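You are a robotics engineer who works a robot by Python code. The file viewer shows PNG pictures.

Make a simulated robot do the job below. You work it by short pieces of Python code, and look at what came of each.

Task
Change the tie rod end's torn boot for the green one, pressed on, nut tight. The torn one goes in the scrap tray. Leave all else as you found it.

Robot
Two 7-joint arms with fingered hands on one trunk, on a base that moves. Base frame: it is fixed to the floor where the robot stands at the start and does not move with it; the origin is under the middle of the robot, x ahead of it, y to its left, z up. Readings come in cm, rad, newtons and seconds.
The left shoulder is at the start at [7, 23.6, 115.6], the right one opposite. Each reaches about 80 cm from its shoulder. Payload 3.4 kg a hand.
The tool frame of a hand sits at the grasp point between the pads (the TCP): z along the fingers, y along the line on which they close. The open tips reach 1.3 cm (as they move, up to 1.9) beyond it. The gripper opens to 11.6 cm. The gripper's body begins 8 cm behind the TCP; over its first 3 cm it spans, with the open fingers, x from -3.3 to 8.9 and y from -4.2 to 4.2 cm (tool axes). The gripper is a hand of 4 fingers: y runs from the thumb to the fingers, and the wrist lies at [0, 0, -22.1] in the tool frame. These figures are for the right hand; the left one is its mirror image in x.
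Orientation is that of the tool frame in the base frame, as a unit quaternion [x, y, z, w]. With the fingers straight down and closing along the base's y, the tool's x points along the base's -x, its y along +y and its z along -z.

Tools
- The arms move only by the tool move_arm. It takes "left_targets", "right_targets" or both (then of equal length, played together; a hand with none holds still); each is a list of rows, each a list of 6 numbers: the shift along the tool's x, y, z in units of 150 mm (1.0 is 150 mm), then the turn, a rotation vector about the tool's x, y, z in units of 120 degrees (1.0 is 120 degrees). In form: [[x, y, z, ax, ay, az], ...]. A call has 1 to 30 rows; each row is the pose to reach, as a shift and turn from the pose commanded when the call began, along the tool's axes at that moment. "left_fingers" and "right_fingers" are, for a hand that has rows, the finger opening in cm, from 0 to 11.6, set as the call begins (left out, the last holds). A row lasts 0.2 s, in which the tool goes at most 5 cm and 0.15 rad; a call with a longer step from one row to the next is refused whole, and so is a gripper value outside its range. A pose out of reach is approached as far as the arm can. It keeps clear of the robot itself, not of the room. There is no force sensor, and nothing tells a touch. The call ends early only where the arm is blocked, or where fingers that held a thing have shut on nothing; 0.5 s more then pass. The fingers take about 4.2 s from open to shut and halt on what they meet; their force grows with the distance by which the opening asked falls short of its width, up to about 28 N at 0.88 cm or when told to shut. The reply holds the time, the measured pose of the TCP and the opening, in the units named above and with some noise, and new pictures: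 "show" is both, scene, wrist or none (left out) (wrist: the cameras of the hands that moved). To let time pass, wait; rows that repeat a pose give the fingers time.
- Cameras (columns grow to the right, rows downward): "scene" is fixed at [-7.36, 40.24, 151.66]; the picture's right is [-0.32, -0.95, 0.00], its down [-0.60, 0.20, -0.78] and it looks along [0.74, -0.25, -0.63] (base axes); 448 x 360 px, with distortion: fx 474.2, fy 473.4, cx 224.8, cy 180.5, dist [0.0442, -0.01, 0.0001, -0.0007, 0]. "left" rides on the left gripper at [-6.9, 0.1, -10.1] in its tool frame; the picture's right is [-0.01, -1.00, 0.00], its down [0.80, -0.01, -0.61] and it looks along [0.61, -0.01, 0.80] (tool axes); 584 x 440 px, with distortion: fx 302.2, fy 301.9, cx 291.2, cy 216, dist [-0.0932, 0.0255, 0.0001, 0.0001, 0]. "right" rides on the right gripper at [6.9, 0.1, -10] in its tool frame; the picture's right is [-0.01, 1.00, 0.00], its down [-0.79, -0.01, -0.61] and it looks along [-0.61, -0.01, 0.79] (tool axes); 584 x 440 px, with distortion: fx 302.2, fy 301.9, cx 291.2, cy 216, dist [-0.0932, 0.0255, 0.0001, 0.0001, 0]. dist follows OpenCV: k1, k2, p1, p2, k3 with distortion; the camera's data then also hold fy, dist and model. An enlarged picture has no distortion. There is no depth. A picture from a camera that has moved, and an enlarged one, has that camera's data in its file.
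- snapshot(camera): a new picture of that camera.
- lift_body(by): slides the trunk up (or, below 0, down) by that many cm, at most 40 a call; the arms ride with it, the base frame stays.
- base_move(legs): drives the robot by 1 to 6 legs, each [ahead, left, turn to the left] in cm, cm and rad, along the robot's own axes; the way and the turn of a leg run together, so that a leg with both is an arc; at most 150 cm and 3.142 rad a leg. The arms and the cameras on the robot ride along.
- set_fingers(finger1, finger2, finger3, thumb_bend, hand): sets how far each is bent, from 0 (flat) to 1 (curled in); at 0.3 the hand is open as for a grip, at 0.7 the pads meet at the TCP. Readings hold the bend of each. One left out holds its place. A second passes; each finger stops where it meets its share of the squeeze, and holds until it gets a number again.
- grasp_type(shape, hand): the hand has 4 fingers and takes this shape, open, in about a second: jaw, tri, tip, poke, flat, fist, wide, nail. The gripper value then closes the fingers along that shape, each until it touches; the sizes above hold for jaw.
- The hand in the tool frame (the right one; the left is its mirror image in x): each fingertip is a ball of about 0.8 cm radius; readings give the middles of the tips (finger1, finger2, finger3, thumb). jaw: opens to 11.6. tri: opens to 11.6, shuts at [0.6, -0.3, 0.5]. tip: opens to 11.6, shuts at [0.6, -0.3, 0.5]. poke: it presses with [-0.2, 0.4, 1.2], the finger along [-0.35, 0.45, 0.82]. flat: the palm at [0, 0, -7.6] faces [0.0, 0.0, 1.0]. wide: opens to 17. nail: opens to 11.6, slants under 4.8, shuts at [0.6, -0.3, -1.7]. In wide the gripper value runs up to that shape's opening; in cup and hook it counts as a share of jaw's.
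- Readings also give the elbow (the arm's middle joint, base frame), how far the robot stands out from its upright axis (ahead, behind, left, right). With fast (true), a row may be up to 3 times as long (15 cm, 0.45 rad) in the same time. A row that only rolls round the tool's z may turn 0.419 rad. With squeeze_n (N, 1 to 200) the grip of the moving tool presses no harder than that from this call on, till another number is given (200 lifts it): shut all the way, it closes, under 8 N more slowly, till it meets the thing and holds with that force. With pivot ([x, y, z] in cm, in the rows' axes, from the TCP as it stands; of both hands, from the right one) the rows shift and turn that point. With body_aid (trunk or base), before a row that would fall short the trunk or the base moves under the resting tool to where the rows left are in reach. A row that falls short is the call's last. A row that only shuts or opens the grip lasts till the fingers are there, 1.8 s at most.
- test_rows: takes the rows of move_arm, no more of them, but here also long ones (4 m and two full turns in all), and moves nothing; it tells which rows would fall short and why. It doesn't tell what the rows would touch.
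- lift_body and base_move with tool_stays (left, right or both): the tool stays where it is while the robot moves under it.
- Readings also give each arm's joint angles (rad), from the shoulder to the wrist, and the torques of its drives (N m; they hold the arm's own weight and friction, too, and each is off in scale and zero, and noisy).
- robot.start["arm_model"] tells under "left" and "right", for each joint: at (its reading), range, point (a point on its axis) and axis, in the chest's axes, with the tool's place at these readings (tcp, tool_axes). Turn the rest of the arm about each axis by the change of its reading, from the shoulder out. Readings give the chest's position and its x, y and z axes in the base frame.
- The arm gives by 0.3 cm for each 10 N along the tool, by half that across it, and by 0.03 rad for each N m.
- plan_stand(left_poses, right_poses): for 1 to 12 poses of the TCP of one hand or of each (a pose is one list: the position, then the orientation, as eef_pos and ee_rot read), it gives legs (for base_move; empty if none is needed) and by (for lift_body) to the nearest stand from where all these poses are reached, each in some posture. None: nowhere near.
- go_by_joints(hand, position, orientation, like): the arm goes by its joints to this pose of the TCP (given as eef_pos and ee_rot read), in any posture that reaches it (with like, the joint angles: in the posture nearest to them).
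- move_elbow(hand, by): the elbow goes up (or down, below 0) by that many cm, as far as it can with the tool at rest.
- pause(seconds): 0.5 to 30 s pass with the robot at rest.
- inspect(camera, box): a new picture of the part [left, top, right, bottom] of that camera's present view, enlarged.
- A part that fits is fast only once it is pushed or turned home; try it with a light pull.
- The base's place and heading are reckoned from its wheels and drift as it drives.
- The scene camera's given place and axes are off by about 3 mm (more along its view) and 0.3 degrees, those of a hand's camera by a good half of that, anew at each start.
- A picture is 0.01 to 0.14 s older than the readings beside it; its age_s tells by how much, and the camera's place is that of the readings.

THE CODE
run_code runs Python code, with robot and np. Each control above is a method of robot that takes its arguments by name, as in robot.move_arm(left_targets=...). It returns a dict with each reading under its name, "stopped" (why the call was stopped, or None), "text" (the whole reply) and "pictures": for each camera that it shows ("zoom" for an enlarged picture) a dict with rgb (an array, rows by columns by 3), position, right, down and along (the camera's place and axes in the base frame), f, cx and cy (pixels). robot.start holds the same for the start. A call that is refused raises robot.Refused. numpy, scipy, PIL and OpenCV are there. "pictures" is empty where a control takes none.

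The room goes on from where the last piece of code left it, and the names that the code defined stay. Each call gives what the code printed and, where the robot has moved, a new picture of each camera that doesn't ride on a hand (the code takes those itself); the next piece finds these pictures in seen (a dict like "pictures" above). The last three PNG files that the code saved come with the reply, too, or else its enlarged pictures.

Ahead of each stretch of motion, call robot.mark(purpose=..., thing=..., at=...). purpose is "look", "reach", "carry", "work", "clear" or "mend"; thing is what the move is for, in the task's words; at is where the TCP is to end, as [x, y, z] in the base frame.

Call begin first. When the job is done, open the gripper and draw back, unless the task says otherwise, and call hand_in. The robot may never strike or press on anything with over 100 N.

Request:
begin()

```text
The code runs in /workdir/runs/start0.
clock: 0.0
left_eef_pos: [35.93, 41.85, 107.03]
left_ee_rot: [-0.001, 1.0, 0.0, -0.001]
left_width: 11.59
left_shape: jaw
left_bend: [0.3, 0.3, 0.3, 0.3]
left_fingertips: [[-1.95, 6.56, 0.53], [1.89, 6.63, 0.51], [1.89, -6.63, 0.55], [-1.94, -6.57, 0.45]]
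left_joint angles: [0.358, 1.927, -0.117, 1.979, -1.162, 1.665, -1.229]
left_joint torques: [4.4, 7.11, 7.22, -1.31, -0.03, 0.01, -0.1]
left_elbow: [6.38, 49.18, 125.1]
right_eef_pos: [43.14, 7.11, 115.59]
right_ee_rot: [0.0, 1.0, -0.001, -0.001]
right_width: 11.59
right_shape: jaw
right_bend: [0.3, 0.3, 0.3, 0.3]
right_fingertips: [[1.93, 6.67, 0.46], [-1.94, 6.65, 0.54], [-1.92, -6.66, 0.48], [1.95, -6.59, 0.5]]
right_joint angles: [1.873, -0.093, -1.19, 1.105, 1.698, -2.011, -0.286]
right_joint torques: [9.19, 2.51, 5.9, -0.12, 0.04, 0.02, 0.02]
right_elbow: [32.49, -18.53, 124.41]
trunk travel left (down, up): [-66.3, 27.7]
robot x, y, heading: [0.02, -0.3, -0.004]
stands out: [47.6, 26.3, 56.6, 29.1]
chest position: [0.17, 0.23, 115.63]
chest axes: [[1.0, 0.0, -0.0022], [0.0, 1.0, -0.0019], [0.0022, 0.0019, 1.0]]
at 0 s; pictures: scene
```

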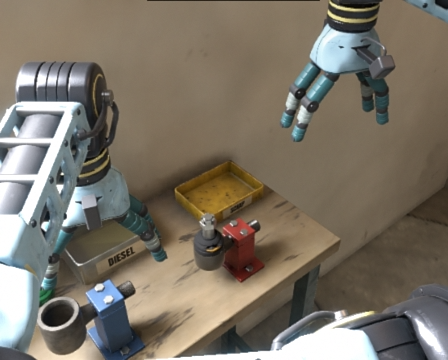

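```python
from PIL import Image
print(robot.start.keys())
print(robot.start['arm_model'])
def save(p,name,scale=1):
    im=Image.fromarray(np.asarray(p['rgb']).astype(np.uint8))
    if scale!=1: im=im.resize((int(im.width*scale),int(im.height*scale)),Image.LANCZOS)
    im.save(name)
S0={}
for c in ['scene','left','right']:
    r=robot.snapshot(camera=c)
    p=r['pictures'][c]; S0[c]=p
    print(c,{k:v for k,v in p.items() if k!='rgb'})
    save(p,c+'0.png',2)
```

```text
dict_keys(['stopped', 'text', 'clock', 'left_eef_pos', 'left_ee_rot', 'left_width', 'left_shape', 'left_bend', 'left_fingertips', 'left_joint angles', 'left_joint torques', 'left_elbow', 'right_eef_pos', 'right_ee_rot', 'right_width', 'right_shape', 'right_bend', 'right_fingertips', 'right_joint angles', 'right_joint torques', 'right_elbow', 'trunk travel left (down, up)', 'robot x, y, heading', 'stands out', 'chest position', 'chest axes', 'pictures', 'arm_model'])
{'left': {'at': [0.35797, 1.92632, -0.11694, 1.9799, -1.16239, 1.66557, -1.22784], 'range': [[-1.15192, 2.96706], [-0.40143, 2.56563], [-2.56563, 2.56563], [0.03491, 2.51327], [-2.86234, 2.86234], [-2.00713, 2.00713], [-3.00197, 3.00197]], 'point': [[6.74, 16.7, 0.06], [6.74, 23.39, 0.07], [5.73, 31.08, 2.76], [6.16, 49.13, 9.74], [16.04, 48.38, 11.82], [35.38, 41.45, 13.82], [35.4, 41.47, 8.32]], 'axis': [[0.0, -1.0, -0.0019], [0.9359, -0.0006, 0.3524], [0.1227, -0.9368, -0.3276], [0.2188, 0.3475, -0.9118], [-0.9369, 0.3358, -0.0969], [0.337, 0.9415, 0.0041], [-0.0035, -0.0031, 1.0]], 'slides': [False, False, False, False, False, False, False], 'tcp': [35.46, 41.52, -8.32], 'tool_axes': [[-1.0, 0.0008, -0.0035], [0.0008, 1.0, 0.0031], [0.0035, 0.0031, -1.0]]}, 'right': {'at': [1.87239, -0.0932, -1.18997, 1.10462, 1.69838, -2.01097, -0.28641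], 'range': [[-1.15192, 2.96706], [-0.40143, 2.56563], [-2.56563, 2.56563], [0.03491, 2.51327], [-2.86234, 2.86234], [-2.00713, 2.00713], [-3.00197, 3.00197]], 'point': [[6.74, -17.13, -0.01], [6.74, -23.82, -0.02], [14.54, -23.06, 2.43], [32.17, -18.64, 9.08], [37.32, -11.18, 13.58], [42.57, 6.71, 22.44], [42.59, 6.72, 16.94]], 'axis': [[0.0, -1.0, -0.0019], [0.2991, 0.0018, -0.9542], [0.9501, 0.0925, 0.298], [-0.2447, -0.3718, 0.8955], [0.2541, 0.8667, 0.4292], [0.9592, -0.2826, 0.0026], [0.0035, 0.0026, -1.0]], 'slides': [False, False, False, False, False, False, False], 'tcp': [42.65, 6.76, 0.3], 'tool_axes': [[-1.0, 0.0001, -0.0035], [0.0001, 1.0, 0.0026], [0.0035, 0.0026, -1.0]]}}
scene {'position': array([ -7.36,  40.24, 151.66]), 'right': array([-0.3205, -0.9472,  0.    ]), 'down': array([-0.5966,  0.2019, -0.7767]), 'along': array([ 0.7357, -0.249 , -0.6298]), 'f': 474.2, 'cx': 224.8, 'cy': 180.5, 'fy': 473.4, 'dist': array([ 0.0442, -0.01  ,  0.0001, -0.0007,  0.    ]), 'model': 'radial', 'age_s': 0.113}
left {'position': array([ 42.76,  41.94, 117.03]), 'right': array([ 7.4e-03, -1.0e+00, -5.0e-04]), 'down': array([-0.7945, -0.0063,  0.6072]), 'along': array([-0.6072, -0.0041, -0.7945]), 'f': 302.2, 'cx': 291.2, 'cy': 216.0, 'fy': 301.9, 'dist': array([-0.0932,  0.0255,  0.0001,  0.0001,  0.    ]), 'model': 'radial', 'age_s': 0.121}
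right {'position': array([ 36.28,   7.28, 125.64]), 'right': array([ 0.0104,  1.    , -0.0017]), 'down': array([ 0.7957, -0.0072,  0.6055]), 'along': array([ 0.6055, -0.0076, -0.7957]), 'f': 302.2, 'cx': 291.2, 'cy': 216.0, 'fy': 301.9, 'dist': array([-0.0932,  0.0255,  0.0001,  0.0001,  0.    ]), 'model': 'radial', 'age_s': 0.11}
at 0 s; pictures: scene0.png, left0.png, right0.png
```

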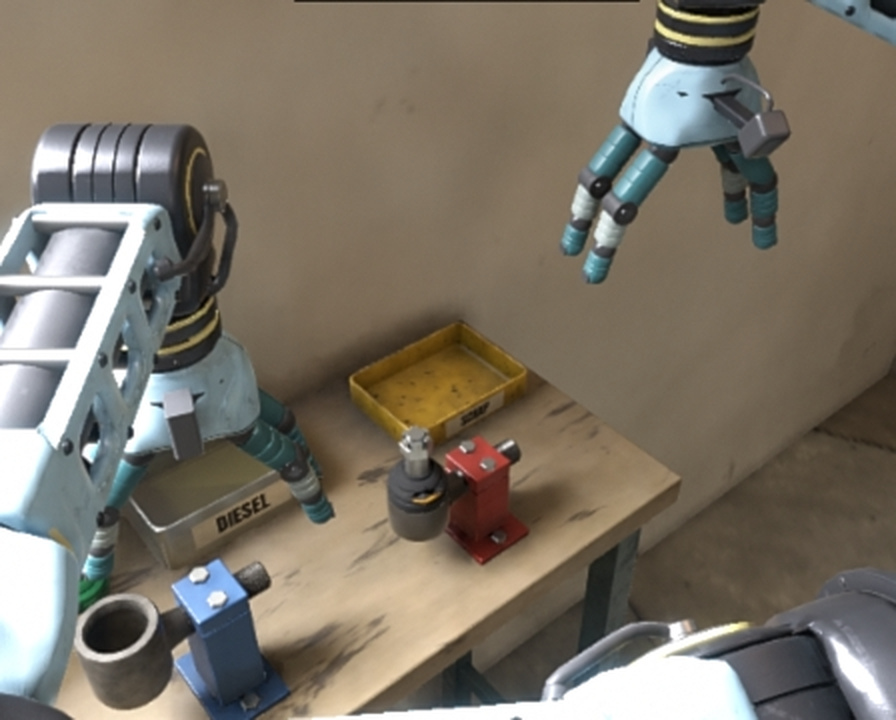

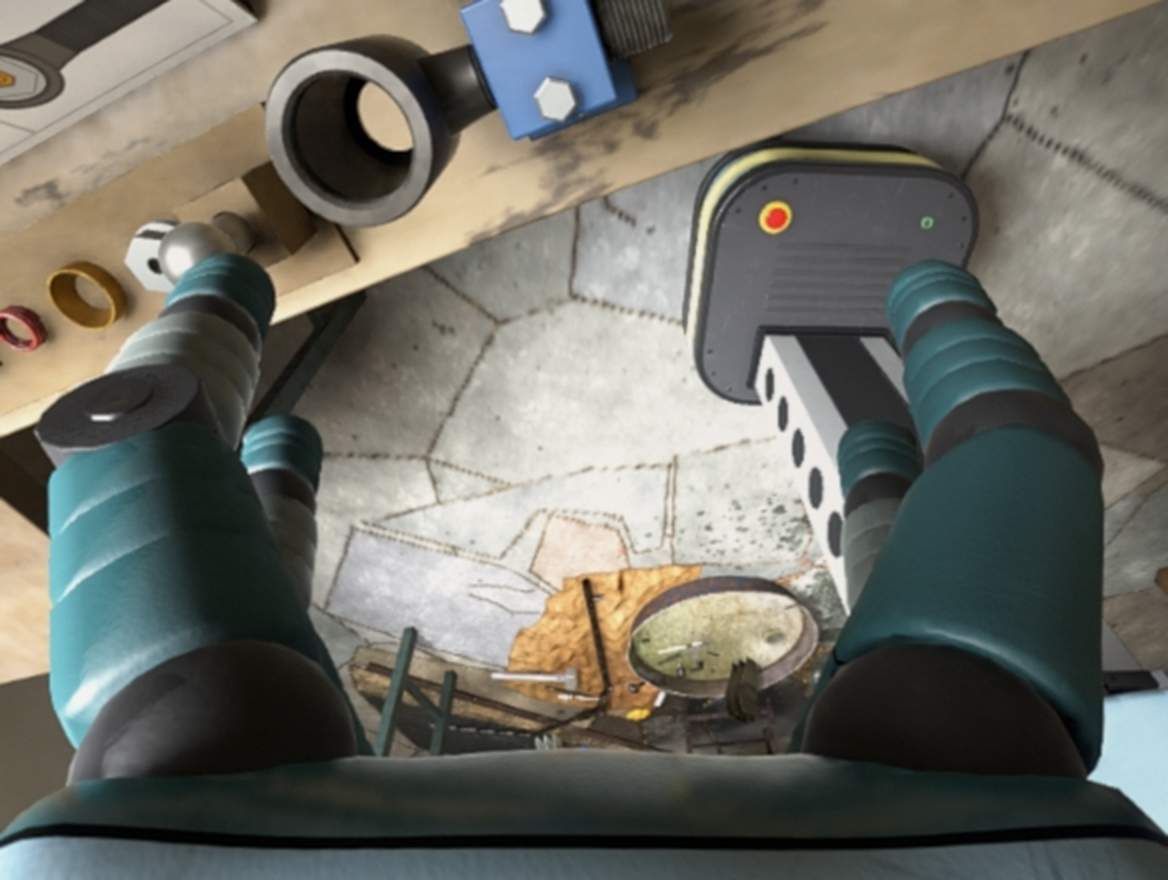

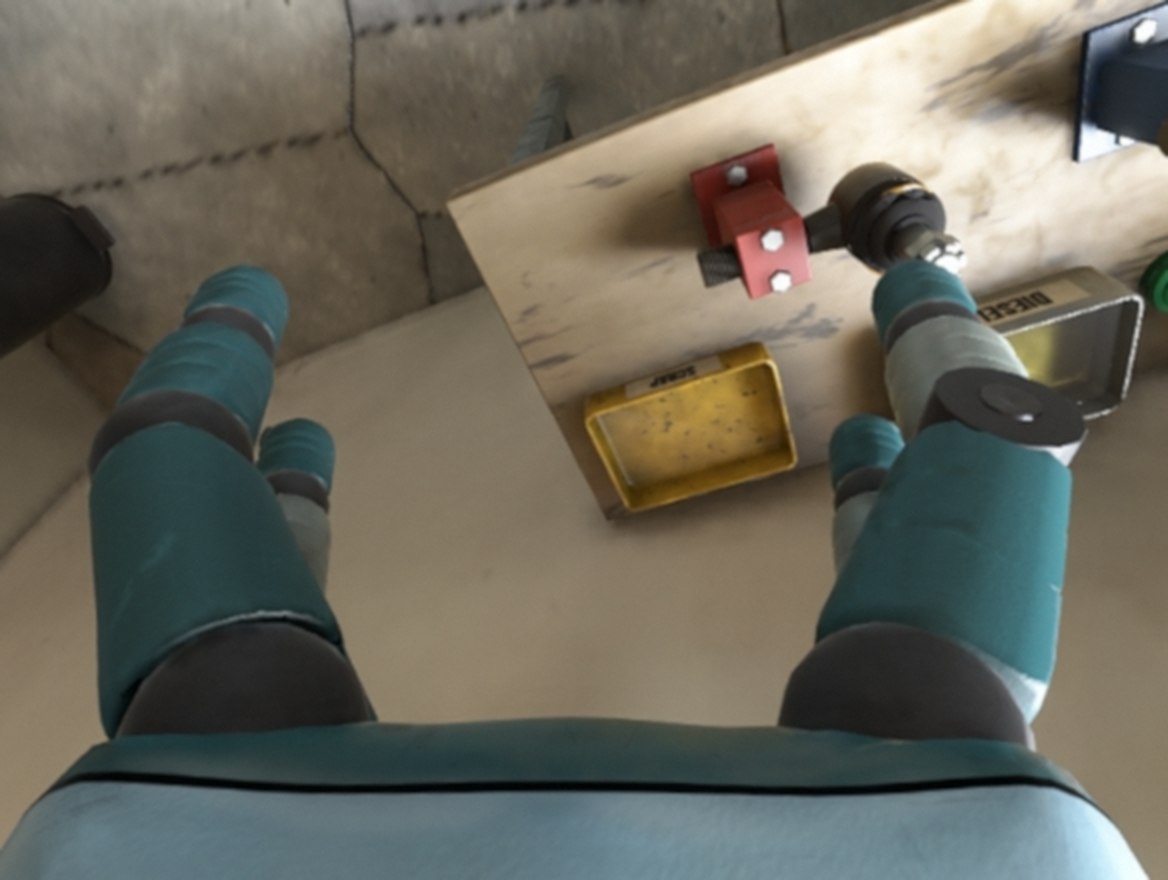

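```python
def zoom(cam,box,name,scale=1):
    r=robot.inspect(camera=cam,box=box)
    p=r['pictures']['zoom']
    save(p,name,scale)
    return p
z1=zoom('scene',[180,200,270,290],'z1.png')
print({k:v for k,v in z1.items() if k!='rgb'},z1['rgb'].shape)
z2=zoom('right',[400,65,500,155],'z2.png')
z3=zoom('scene',[10,260,110,360],'z3.png')
print({k:v for k,v in z2.items() if k!='rgb'},z2['rgb'].shape)
```

```text
{'position': array([ -7.36,  40.24, 151.66]), 'right': array([-0.3205, -0.9472,  0.    ]), 'down': array([-0.5966,  0.2019, -0.7767]), 'along': array([ 0.7357, -0.249 , -0.6298]), 'f': 1890.2, 'cx': 223.1, 'cy': -78.0, 'age_s': 0.113} (358, 448, 3)
{'position': array([ 36.28,   7.28, 125.64]), 'right': array([ 0.0104,  1.    , -0.0017]), 'down': array([ 0.7957, -0.0072,  0.6055]), 'along': array([ 0.6055, -0.0076, -0.7957]), 'f': 1355.8, 'cx': -454.0, 'cy': 721.0, 'age_s': 0.11} (443, 584, 3)
at 0 s; pictures: z1.png, z2.png, z3.png
```

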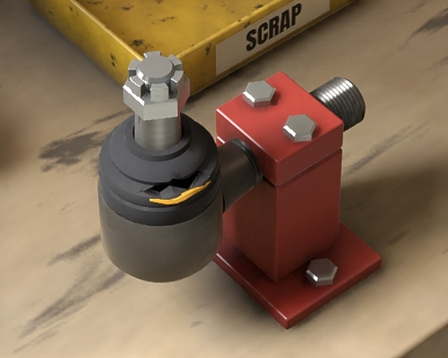

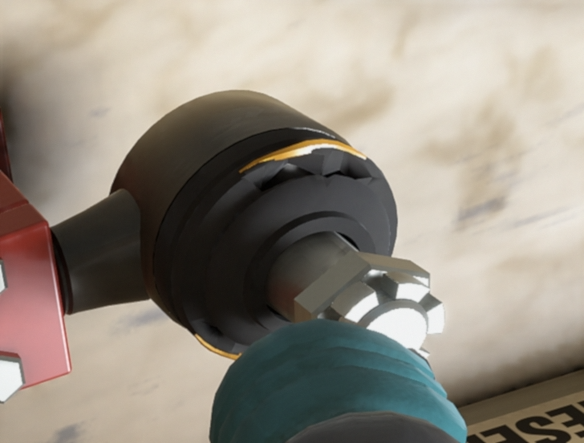

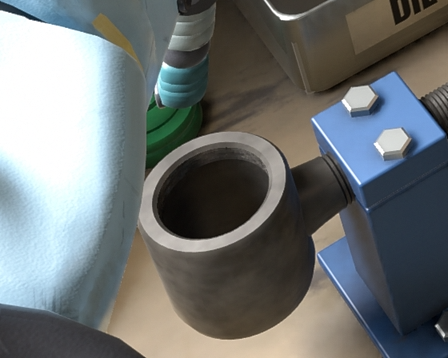

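```python
import cv2
from scipy.spatial.transform import Rotation as R
np.set_printoptions(precision=3,suppress=True)
def ray(p,uv):
    f=p['f']; fy=p.get('fy',f)
    if 'dist' in p and p['dist'] is not None:
        K=np.array([[f,0,p['cx']],[0,fy,p['cy']],[0,0,1.]])
        x,y=cv2.undistortPoints(np.array([[uv]],float),K,np.array(p['dist'],float))[0,0]
    else:
        x=(uv[0]-p['cx'])/f; y=(uv[1]-p['cy'])/fy
    d=x*np.array(p['right'])+y*np.array(p['down'])+np.array(p['along'])
    return np.array(p['position'],float),d/np.linalg.norm(d)
def proj(p,X):
    X=np.atleast_2d(np.array(X,float))-np.array(p['position'])
    c=np.stack([X@p['right'],X@p['down'],X@p['along']],1)
    x=c[:,0]/c[:,2]; y=c[:,1]/c[:,2]
    if 'dist' in p and p['dist'] is not None:
        k1,k2,p1,p2,k3=p['dist']; r2=x*x+y*y; s=1+k1*r2+k2*r2**2+k3*r2**3
        x,y=x*s+2*p1*x*y+p2*(r2+2*x*x), y*s+p1*(r2+2*y*y)+2*p2*x*y
    return np.stack([p['f']*x+p['cx'],p.get('fy',p['f'])*y+p['cy']],1)
def tri(*obs):
    A=np.zeros((3,3));b=np.zeros(3);rs=[]
    for p,uv in obs:
        o,d=ray(p,uv);M=np.eye(3)-np.outer(d,d);A+=M;b+=M@o;rs.append((o,M))
    X=np.linalg.solve(A,b)
    return X,[round(float(np.linalg.norm(M@(X-o))),3) for o,M in rs]
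def onz(p,uv,z):
    o,d=ray(p,uv);return o+d*(z-o[2])/d[2]
print('stud top',tri((z1,(155,68)),(z2,(394,326))))
sc,rc,lc=S0['scene'],S0['right'],S0['left']
print('red bolt1',tri((z1,(259,91)),(rc,(780/2,282/2))))
print('red bolt2',tri((z1,(300,125)),(rc,(772/2,240/2))))
print('red base bolt',tri((z1,(322,269)),(rc,(737/2,175/2))))
print('table corner',tri((sc,(681/2,479/2)),(rc,(447/2,203/2))))
print('scrap corner',tri((sc,(527/2,370/2)),(rc,(586/2,412/2))))
print('scrap corner',tri((sc,(461/2,322/2)),(rc,(630/2,511/2))))
print('scrap corner',tri((sc,(351/2,376/2)),(rc,(796/2,465/2))))
print('blue bolt',tri((sc,(199/2,575/2)),(lc,(523/2,12/2))))
print('blue bolt',tri((sc,(217/2,599/2)),(lc,(556/2,98/2))))
print('housing',tri((sc,(117/2,625/2)),(lc,(349/2,137/2))))
z4=zoom('right',[484,85,584,185],'z1.png')
z5=zoom('left',[0,0,200,200],'z2.png')
z6=zoom('scene',[190,205,230,245],'z3.png',2)
```

```text
stud top (array([47.015, 24.785, 98.164]), [0.002, 0.002])
red bolt1 (array([50.819, 18.903, 91.625]), [0.1, 0.1])
red bolt2 (array([48.18 , 17.937, 91.675]), [0.137, 0.137])
red base bolt (array([46.495, 17.322, 83.647]), [0.203, 0.203])
table corner (array([48.481, -2.784, 82.435]), [0.36, 0.36])
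scrap corner (array([63.851,  7.294, 87.029]), [0.151, 0.151])
scrap corner (array([74.771, 11.083, 86.79 ]), [0.033, 0.033])
scrap corner (array([69.873, 25.258, 86.388]), [0.015, 0.015])
blue bolt (array([42.177, 43.701, 93.582]), [0.197, 0.197])
blue bolt (array([39.554, 42.691, 93.515]), [0.165, 0.165])
housing (array([38.557, 49.64 , 94.971]), [0.28, 0.28])
at 0 s; pictures: z1.png, z2.png, z3.png
```

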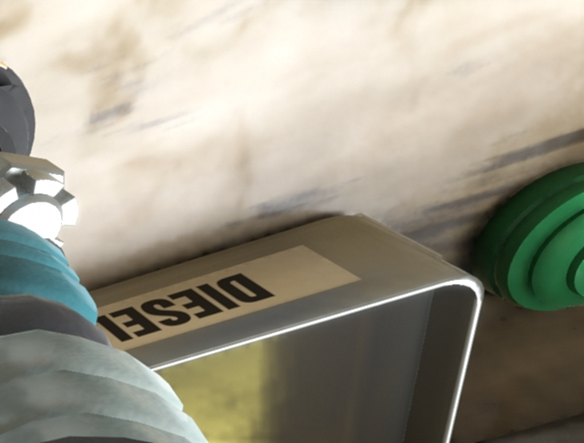

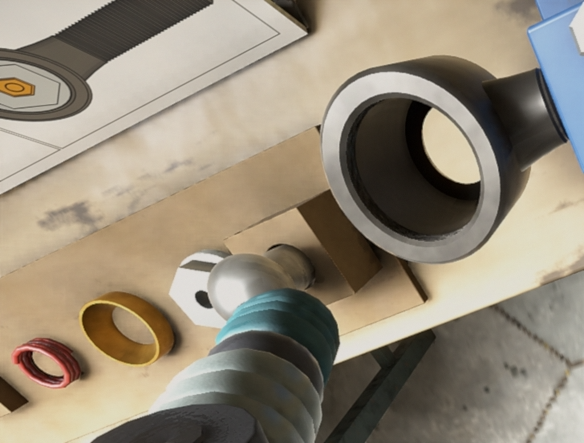

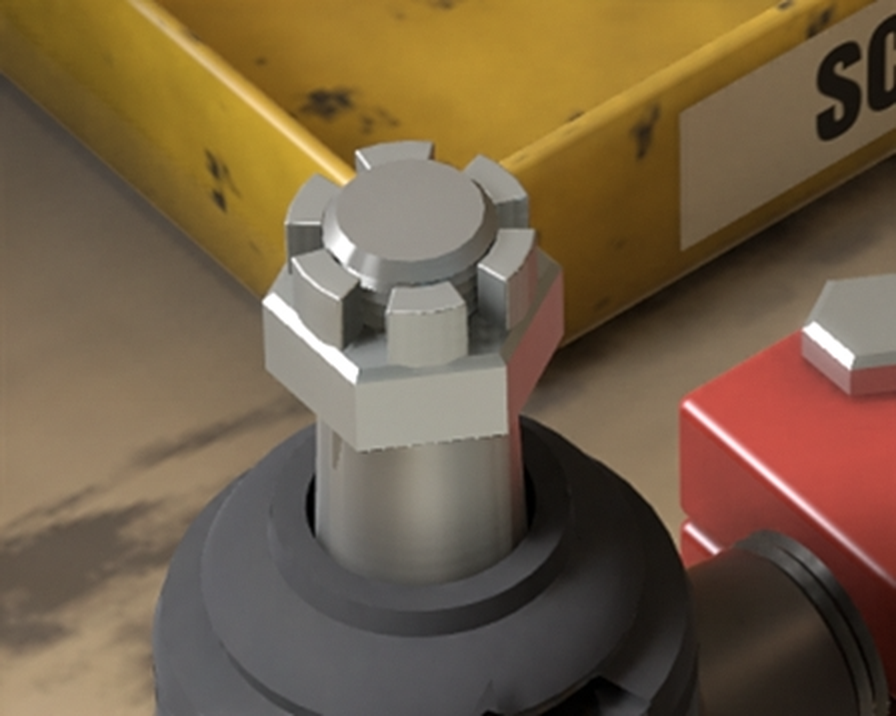

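```python
from PIL import ImageDraw
def circ(c,r,z,n=72):
    a=np.linspace(0,2*np.pi,n+1);return np.stack([c[0]+r*np.cos(a),c[1]+r*np.sin(a),np.full_like(a,z)],1)
def overlay(p,curves,name,scale=2,gamma=1.0):
    a=(255*(np.asarray(p['rgb'])/255.)**gamma).astype(np.uint8)
    im=Image.fromarray(a);im=im.resize((int(im.width*scale),int(im.height*scale)),Image.LANCZOS)
    d=ImageDraw.Draw(im);cols=['red','lime','cyan','yellow','magenta','orange','white']
    for i,c in enumerate(curves):
        uv=(proj(p,c)+0.5)*scale-0.5
        if len(uv)==1: d.ellipse([uv[0,0]-3,uv[0,1]-3,uv[0,0]+3,uv[0,1]+3],outline=cols[i%7])
        else: d.line([tuple(x) for x in uv],fill=cols[i%7],width=1)
    im.save(name)
stud=np.array([47.015,24.785])
print(onz(z6,(410/2,209/2),98.16))
# hex lower corners in z6
for z in [96.0,96.2,96.4]:
    P=[onz(z6,(u/2,v/2),z) for u,v in [(267,366),(358,451),(508,434),(564,335)]]
    print(z,[np.round(p[:2]-stud,2) for p in P],[round(np.linalg.norm(p[:2]-stud),2) for p in P],[round(np.degrees(np.arctan2(*(p[:2]-stud)[::-1])),1) for p in P])
for z in [96.9,97.1,97.3]:
    P=[onz(z6,(u/2,v/2),z) for u,v in [(263,301),(356,384),(507,368),(564,270)]]
    print(z,[np.round(p[:2]-stud,2) for p in P],[round(np.linalg.norm(p[:2]-stud),2) for p in P])
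z7=zoom('scene',[175,207,245,277],'z1.png',2)
overlay(z7,[circ(stud,0.6,98.16),circ(stud,1.25,94.3),circ(stud,1.85,93.4),circ(stud,2.3,92.4),circ(stud,2.6,91.4),circ(stud,2.6,90.6),circ(stud,2.5,87)],'z1.png',2.5,0.6)
overlay(z7,[],'z2.png',2.5,0.6)
for z in [82.5,83.3]:
    print('green',[onz(z4,uv,z) for uv in [(472,255),(520,187),(583,164)]],[onz(z3,uv,z) for uv in [(203,110),(190,145),(148,169)]])
for z in [15,20,25,30]:
    print('base',z,[np.round(onz(lc,(u/2,v/2),z)[:2],1) for u,v in [(700,190),(730,155),(780,142),(900,148),(960,175),(978,220),(690,340),(730,400)]])
print('edge',[onz(lc,(u/2,v/2),82.5) for u,v in [(0,420),(400,255),(1100,20)]])
```

```text
[47.104 24.726 98.16 ]
96.0 [array([0.68, 1.2 ]), array([-0.65,  0.72]), array([-0.89, -0.66]), array([ 0.19, -1.55])] [np.float64(1.38), np.float64(0.97), np.float64(1.1), np.float64(1.56)] [np.float64(60.4), np.float64(132.2), np.float64(-143.6), np.float64(-83.0)]
96.2 [array([0.49, 1.25]), array([-0.85,  0.78]), array([-1.08, -0.6 ]), array([-0.01, -1.49])] [np.float64(1.35), np.float64(1.15), np.float64(1.23), np.float64(1.49)] [np.float64(68.8), np.float64(137.6), np.float64(-151.0), np.float64(-90.3)]
96.4 [array([0.29, 1.31]), array([-1.04,  0.83]), array([-1.27, -0.54]), array([-0.2 , -1.43])] [np.float64(1.34), np.float64(1.33), np.float64(1.38), np.float64(1.44)] [np.float64(77.5), np.float64(141.5), np.float64(-157.0), np.float64(-98.1)]
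96.9 [array([0.63, 1.23]), array([-0.69,  0.73]), array([-0.94, -0.64]), array([ 0.13, -1.54])] [np.float64(1.38), np.float64(1.0), np.float64(1.14), np.float64(1.54)]
97.1 [array([0.43, 1.28]), array([-0.89,  0.78]), array([-1.13, -0.59]), array([-0.07, -1.48])] [np.float64(1.35), np.float64(1.18), np.float64(1.27), np.float64(1.48)]
97.3 [array([0.23, 1.33]), array([-1.08,  0.84]), array([-1.33, -0.53]), array([-0.27, -1.41])] [np.float64(1.35), np.float64(1.37), np.float64(1.43), np.float64(1.44)]
green [array([54.707, 51.617, 82.5  ]), array([52.15 , 51.836, 82.5  ]), array([51.341, 53.563, 82.5  ])] [array([53.485, 51.634, 82.5  ]), array([51.493, 52.365, 82.5  ]), array([50.684, 54.366, 82.5  ])]
green [array([54.365, 50.795, 83.3  ]), array([51.856, 51.01 , 83.3  ]), array([51.061, 52.705, 83.3  ])] [array([52.781, 51.502, 83.3  ]), array([50.813, 52.224, 83.3  ]), array([50.013, 54.202, 83.3  ])]
base 15 [array([15.2, 22.4]), array([20.9, 18.2]), array([23.1, 10.5]), array([22.9, -9.4]), array([ 19.1, -21. ]), array([ 11.8, -27. ]), array([-12.9,  21. ]), array([-26.7,  11.2])]
base 20 [array([16.6, 23.4]), array([21.9, 19.4]), array([24.1, 12. ]), array([23.9, -6.9]), array([ 20.3, -17.9]), array([ 13.3, -23.7]), array([-10.2,  22. ]), array([-23.3,  12.7])]
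base 25 [array([17.9, 24.3]), array([23. , 20.5]), array([25. , 13.5]), array([24.9, -4.4]), array([ 21.5, -14.8]), array([ 14.8, -20.3]), array([-7.4, 23.1]), array([-19.9,  14.2])]
base 30 [array([19.3, 25.3]), array([24.1, 21.7]), array([26. , 15.1]), array([25.8, -1.8]), array([ 22.6, -11.7]), array([ 16.3, -16.9]), array([-4.7, 24.1]), array([-16.5,  15.7])]
edge [array([17.183, 86.154, 82.5  ]), array([29.565, 52.724, 82.5  ]), array([42.473, 16.136, 82.5  ])]
at 0 s; pictures: z1.png, z2.png
```

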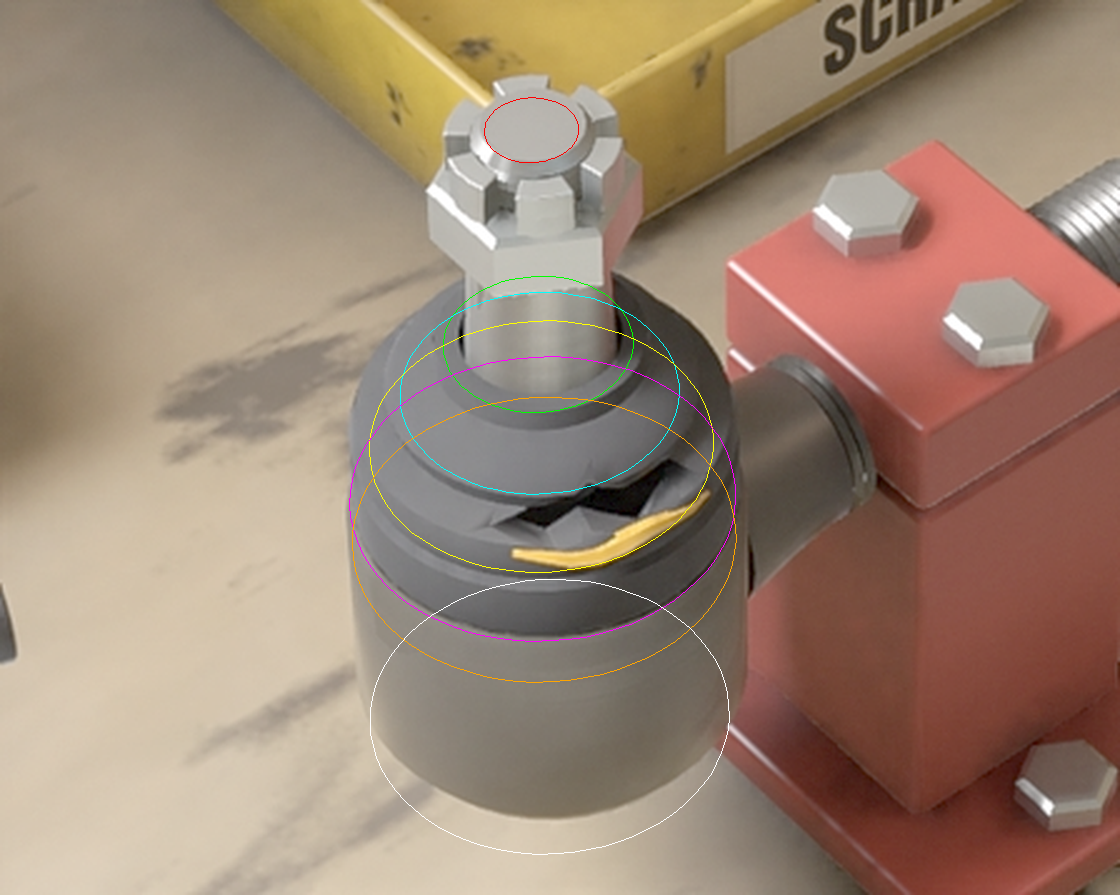

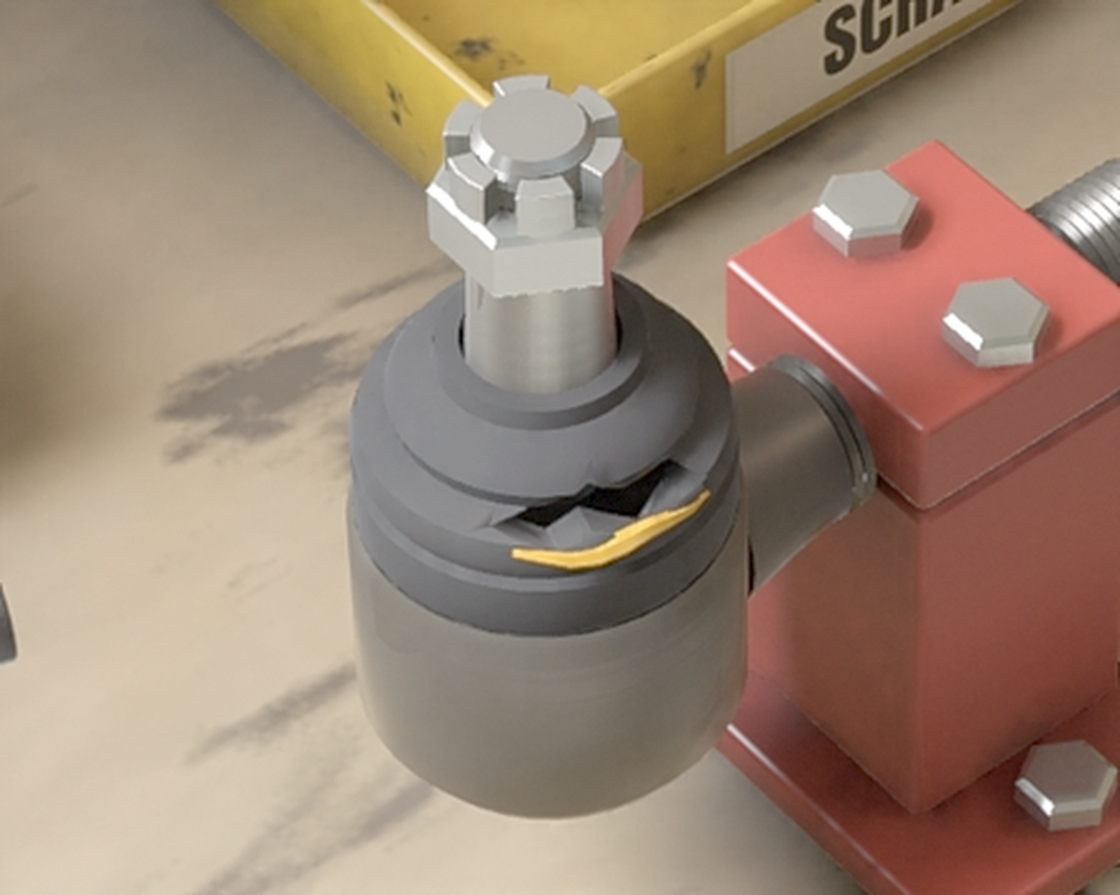

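```python
th=np.radians(19.4); N=np.array([np.cos(th),np.sin(th)]); T=np.array([-np.sin(th),np.cos(th)])
def nt(p): return np.round([p[:2]@N,p[:2]@T],1)
print('back edge',[nt(onz(rc,(u/2,v/2),82.5)) for u,v in [(608,518),(830,465)]])
print('wall',[nt(onz(rc,(u/2,v/2),0)) for u,v in [(290,358),(485,288)]],[nt(onz(sc,(u/2,v/2),0)) for u,v in [(645,548),(890,378)]])
print('front',nt(np.array([48.48,-2.78])),nt(np.array([29.565,52.724])))
print('stud',nt(stud),'green',nt(np.array([53.3,54.3])))
print('scrap',[nt(np.array(p)) for p in [(63.85,7.29),(74.77,11.08),(69.87,25.26)]])
X,e=tri((z4,(482,287)),(z3,(287,18)));print('tin top corner',X,e,nt(X))
print('tin bottom',nt(onz(z4,(365,215),82.5)),nt(onz(z3,(309,92),82.5)))
print('blue',nt(np.array([38.557,49.64])),nt(np.array([40.9,43.2])))
AM=robot.start['arm_model']
def fk(side,q):
    m=AM[side];Rm=np.eye(3);t=np.zeros(3);pts=[]
    for i in range(7):
        p=np.array(m['point'][i]);a=np.array(m['axis'][i]);a=a/np.linalg.norm(a)
        pts.append(Rm@p+t)
        Ri=R.from_rotvec(a*(q[i]-m['at'][i])).as_matrix()
        t=Rm@(p-Ri@p)+t;Rm=Rm@Ri
    return Rm@np.array(m['tcp'])+t,Rm@np.array(m['tool_axes']).T,np.array(pts)
for q4 in [0.035,0.3,0.6,1.0]:
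    q=list(AM['left']['at']);q[3]=q4;_,_,P=fk('left',q);print(q4,np.linalg.norm(P[5]-P[1]))
def Rdown(yaw): return R.from_euler('z',yaw)*R.from_quat([0,1,0,0])
def pose(p,yaw): return list(map(float,p))+list(map(float,Rdown(yaw).as_quat()))
print(robot.plan_stand(left_poses=[pose([47,24.8,93],0),pose([47,24.8,103],0),pose([53.3,54.3,84],0),pose([66,19,86],1.0),pose([66,19,96],1.0)],right_poses=[pose([47,24.8,97],0),pose([47,24.8,106],0)])['text'])
```

```text
back edge [array([ 78.6, -17.8]), array([79.2,  4.3])]
wall [array([ 80.7, -97.5]), array([ 81.1, -44.7])] [array([ 81.4, -69. ]), array([  81.4, -156.3])]
front [ 44.8 -18.7] [45.4 39.9]
stud [52.6  7.8] green [68.3 33.5]
scrap [array([ 62.6, -14.3]), array([ 74.2, -14.4]), array([74.3,  0.6])]
tin top corner [53.223 46.613 88.107] [0.209, 0.209] [65.7 26.3]
tin bottom [65.7 26.5] [65.4 26.3]
blue [52.9 34. ] [52.9 27.2]
0.035 57.79582045218001
0.3 57.91499214177377
0.6 56.82853350354482
1.0 53.40881769639285
legs: [[22.5, 22.5, 0.0]]
by: 10.0
at 0 s; pictures: scene
```

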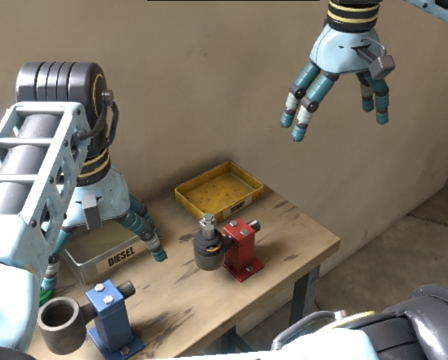

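```python
def W(n,t,z): return np.array([*(n*N+t*T),z])
robot.mark(purpose='reach',thing='nut of the tie rod end',at=[float(x) for x in W(57.6,3.1,115.6)])
r=robot.base_move(legs=[[15.0,-1.5,0.339]])
print(r['text'])
last=r
def snap(c,name=None,scale=2):
    global last
    r=robot.snapshot(camera=c);p=r['pictures'][c]
    if name: save(p,name,scale)
    return p
rc1=snap('right','z1.png');lc1=snap('left','z2.png')
print({k:v for k,v in r['pictures']['scene'].items() if k!='rgb'})
print(robot.snapshot(camera='right').keys())
```

```text
clock: 2.2
left_eef_pos: [34.57, 52.83, 107.08]
left_ee_rot: [-0.174, 0.985, -0.001, 0.0]
left_width: 11.59
left_shape: jaw
left_bend: [0.3, 0.3, 0.3, 0.3]
left_fingertips: [[-1.95, 6.56, 0.53], [1.89, 6.63, 0.51], [1.89, -6.63, 0.55], [-1.94, -6.57, 0.45]]
left_joint angles: [0.361, 1.927, -0.119, 1.981, -1.161, 1.667, -1.229]
left_joint torques: [4.03, 7.06, 7.5, -1.48, -0.11, -0.07, -0.09]
left_elbow: [4.5, 49.88, 125.08]
right_eef_pos: [53.28, 22.8, 115.7]
right_ee_rot: [-0.175, 0.985, -0.001, -0.001]
right_width: 11.59
right_shape: jaw
right_bend: [0.3, 0.3, 0.3, 0.3]
right_fingertips: [[1.93, 6.67, 0.46], [-1.94, 6.65, 0.54], [-1.92, -6.66, 0.48], [1.95, -6.59, 0.5]]
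right_joint angles: [1.873, -0.094, -1.19, 1.101, 1.698, -2.012, -0.288]
right_joint torques: [9.27, 2.91, 5.62, -0.37, -0.01, 0.09, 0.0]
right_elbow: [52.22, -4.71, 124.44]
trunk travel left (down, up): [-66.3, 27.7]
robot x, y, heading: [15.35, 1.16, 0.353]
stands out: [47.5, 26.3, 56.6, 29.1]
chest position: [15.4, 1.5, 115.6]
chest axes: [[0.9392, 0.3434, -0.0017], [-0.3434, 0.9392, -0.0018], [0.001, 0.0023, 1.0]]
{'position': array([ -7.36,  40.24, 151.66]), 'right': array([-0.321, -0.947,  0.   ]), 'down': array([-0.597,  0.202, -0.777]), 'along': array([ 0.736, -0.249, -0.63 ]), 'f': 474.2, 'cx': 224.8, 'cy': 180.5, 'fy': 473.4, 'dist': array([ 0.044, -0.01 ,  0.   , -0.001,  0.   ]), 'model': 'radial', 'age_s': 0.118}
dict_keys(['stopped', 'text', 'taken', 'pictures'])
at 2 s; pictures: scene, z1.png, z2.png
```

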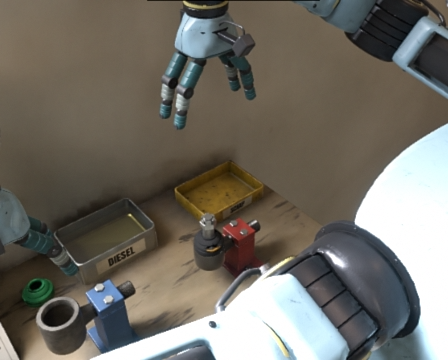

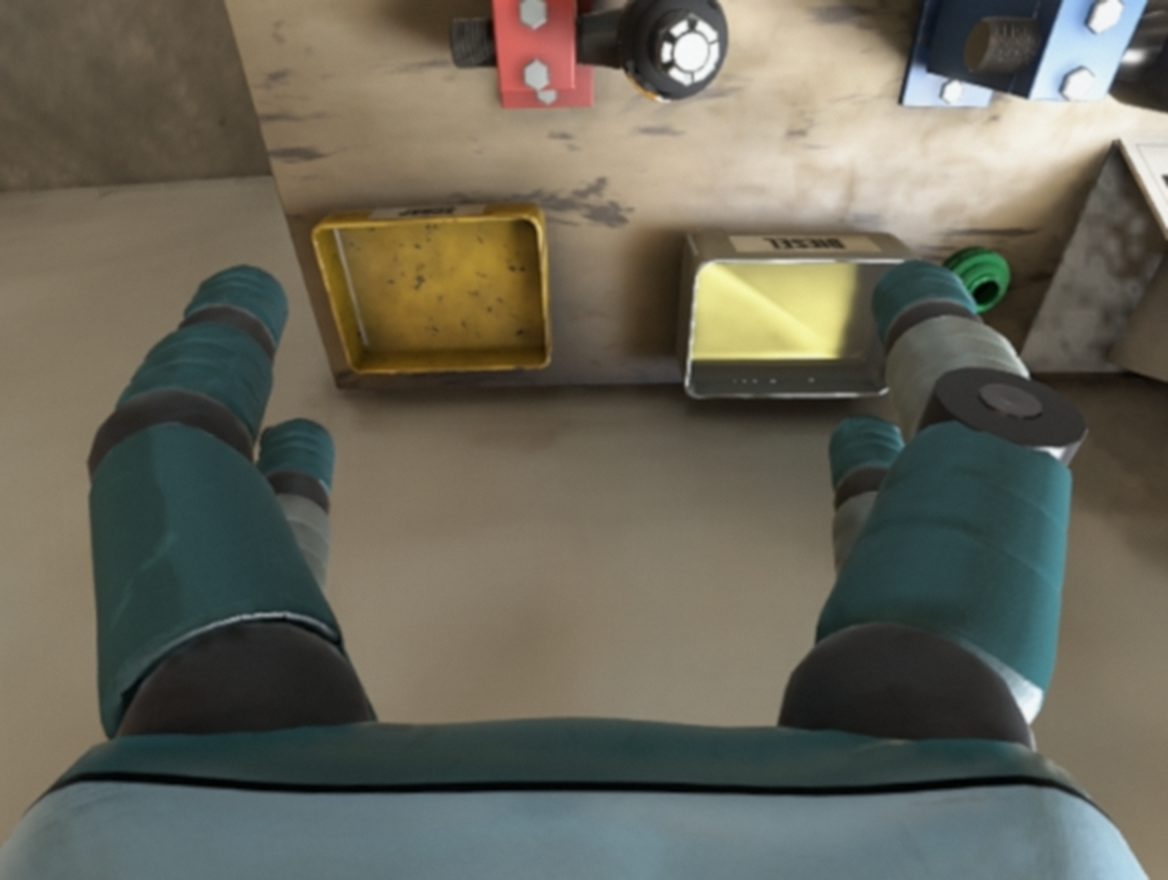

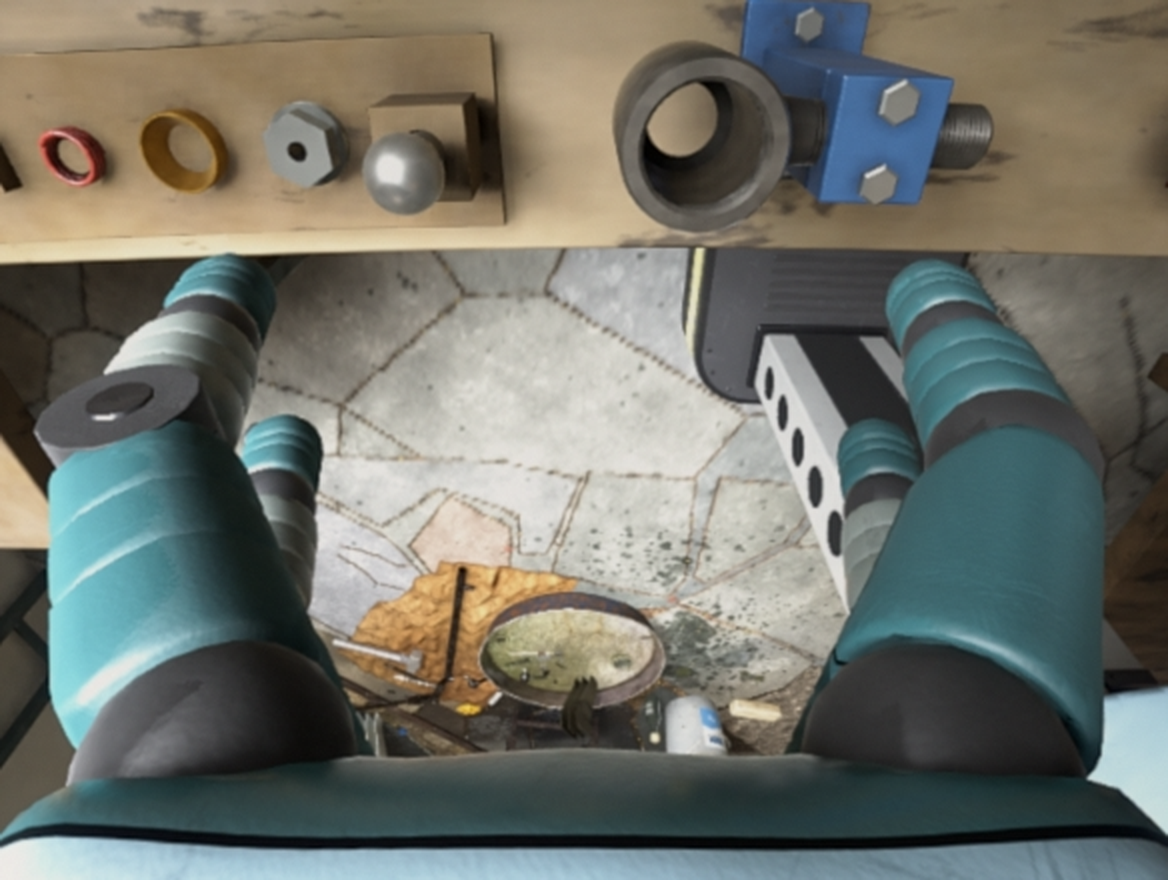

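```python
a1=zoom('right',[300,0,380,60],'z1.png',2)
a2=zoom('right',[450,105,540,175],'z2.png',2)
a3=zoom('scene',[5,262,75,322],'z3.png',2)
print(proj(a1,[47.06,24.76,98.16])*2)
```

```text
[[616.716 331.294]]
at 2 s; pictures: z1.png, z2.png, z3.png
```

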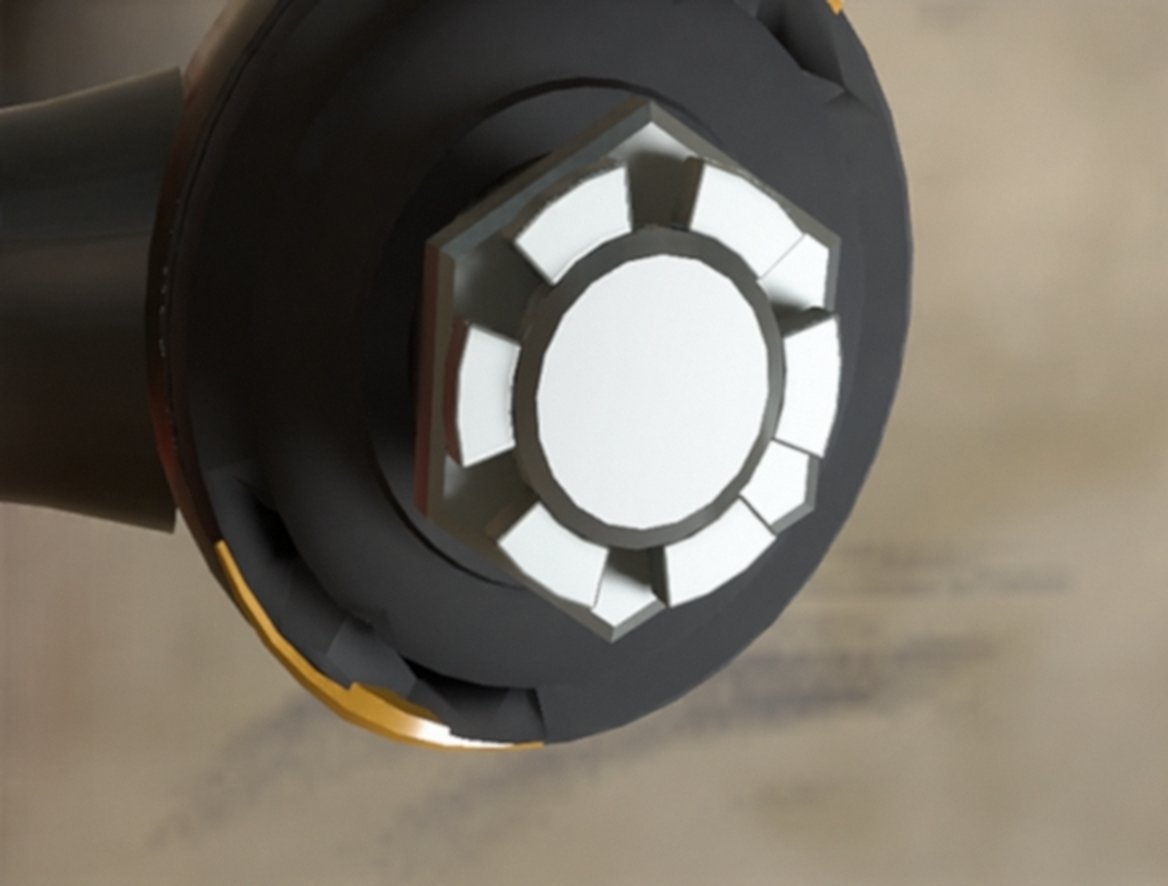

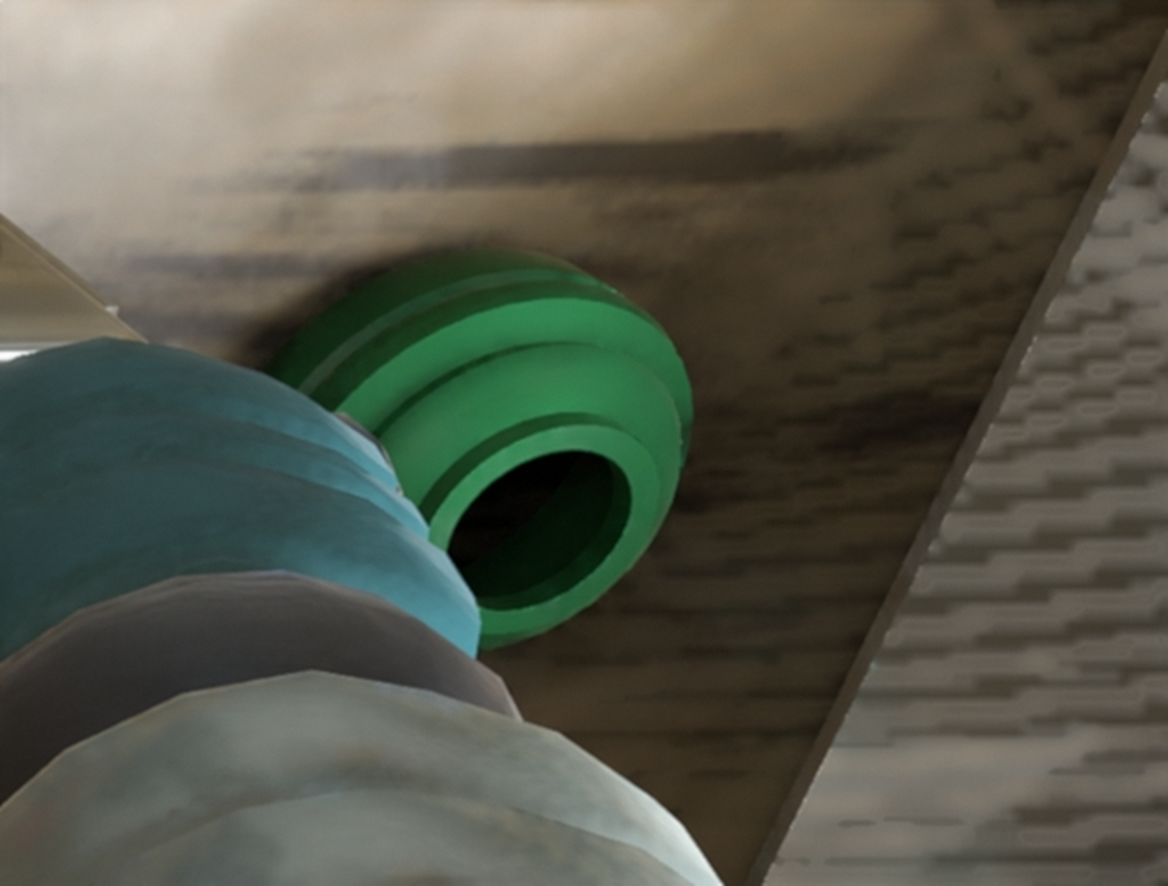

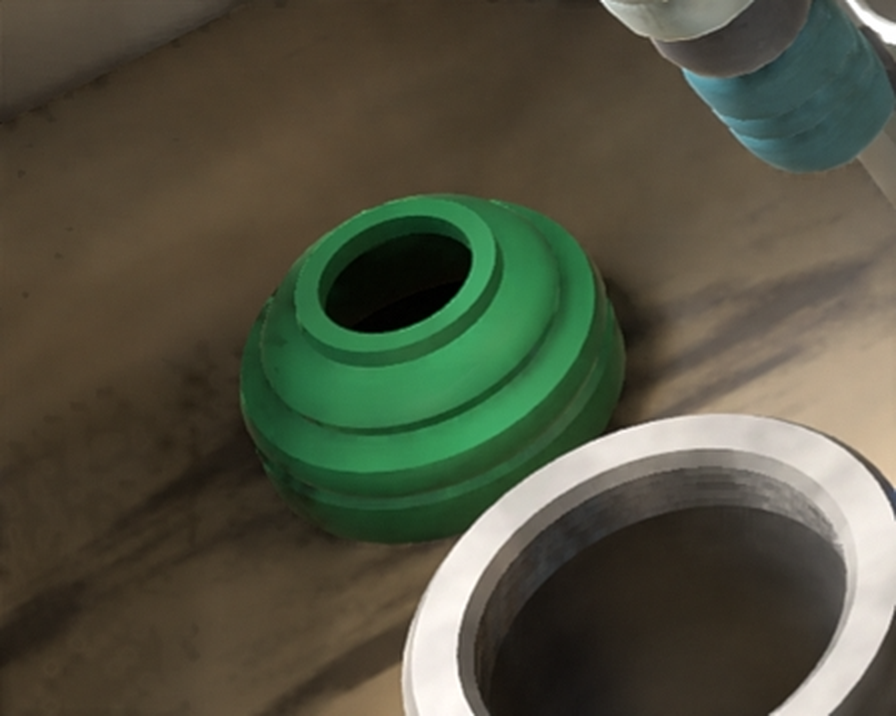

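```python
print('stud',onz(a1,(652/2,391/2),98.16))
print('green top',tri((a2,(537/2,530/2)),(a3,(396/2,274/2))),onz(a2,(537/2,530/2),85.4),onz(a3,(396/2,274/2),85.4))
robot.mark(purpose='reach',thing='nut of the tie rod end',at=[47.2,25.0,97.3])
r=robot.grasp_type(shape='tri',hand='right');last=r
def show(r,side):
    print('t',r['clock'],'stopped',r['stopped'])
    for k in ['eef_pos','ee_rot','width','shape','bend','fingertips','joint angles','joint torques','elbow']: print(' ',k,r[side+'_'+k])
show(r,'right')
rc2=snap('right','z1.png')
a4=zoom('scene',[130,10,290,140],'z2.png',2)
a5=zoom('right',[454,60,584,200],'z3.png',2)
```

```text
stud [47.253 25.083 98.16 ]
green top (array([53.506, 54.356, 85.28 ]), [0.096, 0.096]) [53.545 54.363 85.4  ] [53.294 54.26  85.4  ]
t 3.1 stopped None
  eef_pos [53.28, 22.71, 115.71]
  ee_rot [-0.175, 0.985, -0.001, -0.001]
  width 11.59
  shape tri
  bend [0.3, 0.3, 0.3, 0.3]
  fingertips [[1.93, 6.67, 0.46], [-1.94, 6.65, 0.54], [-1.92, -6.66, 0.48], [1.95, -6.59, 0.5]]
  joint angles [1.873, -0.094, -1.19, 1.101, 1.698, -2.012, -0.288]
  joint torques [9.27, 2.79, 5.8, -0.06, 0.04, 0.02, 0.03]
  elbow [52.22, -4.71, 124.44]
at 3 s; pictures: scene, z1.png, z2.png, z3.png
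```

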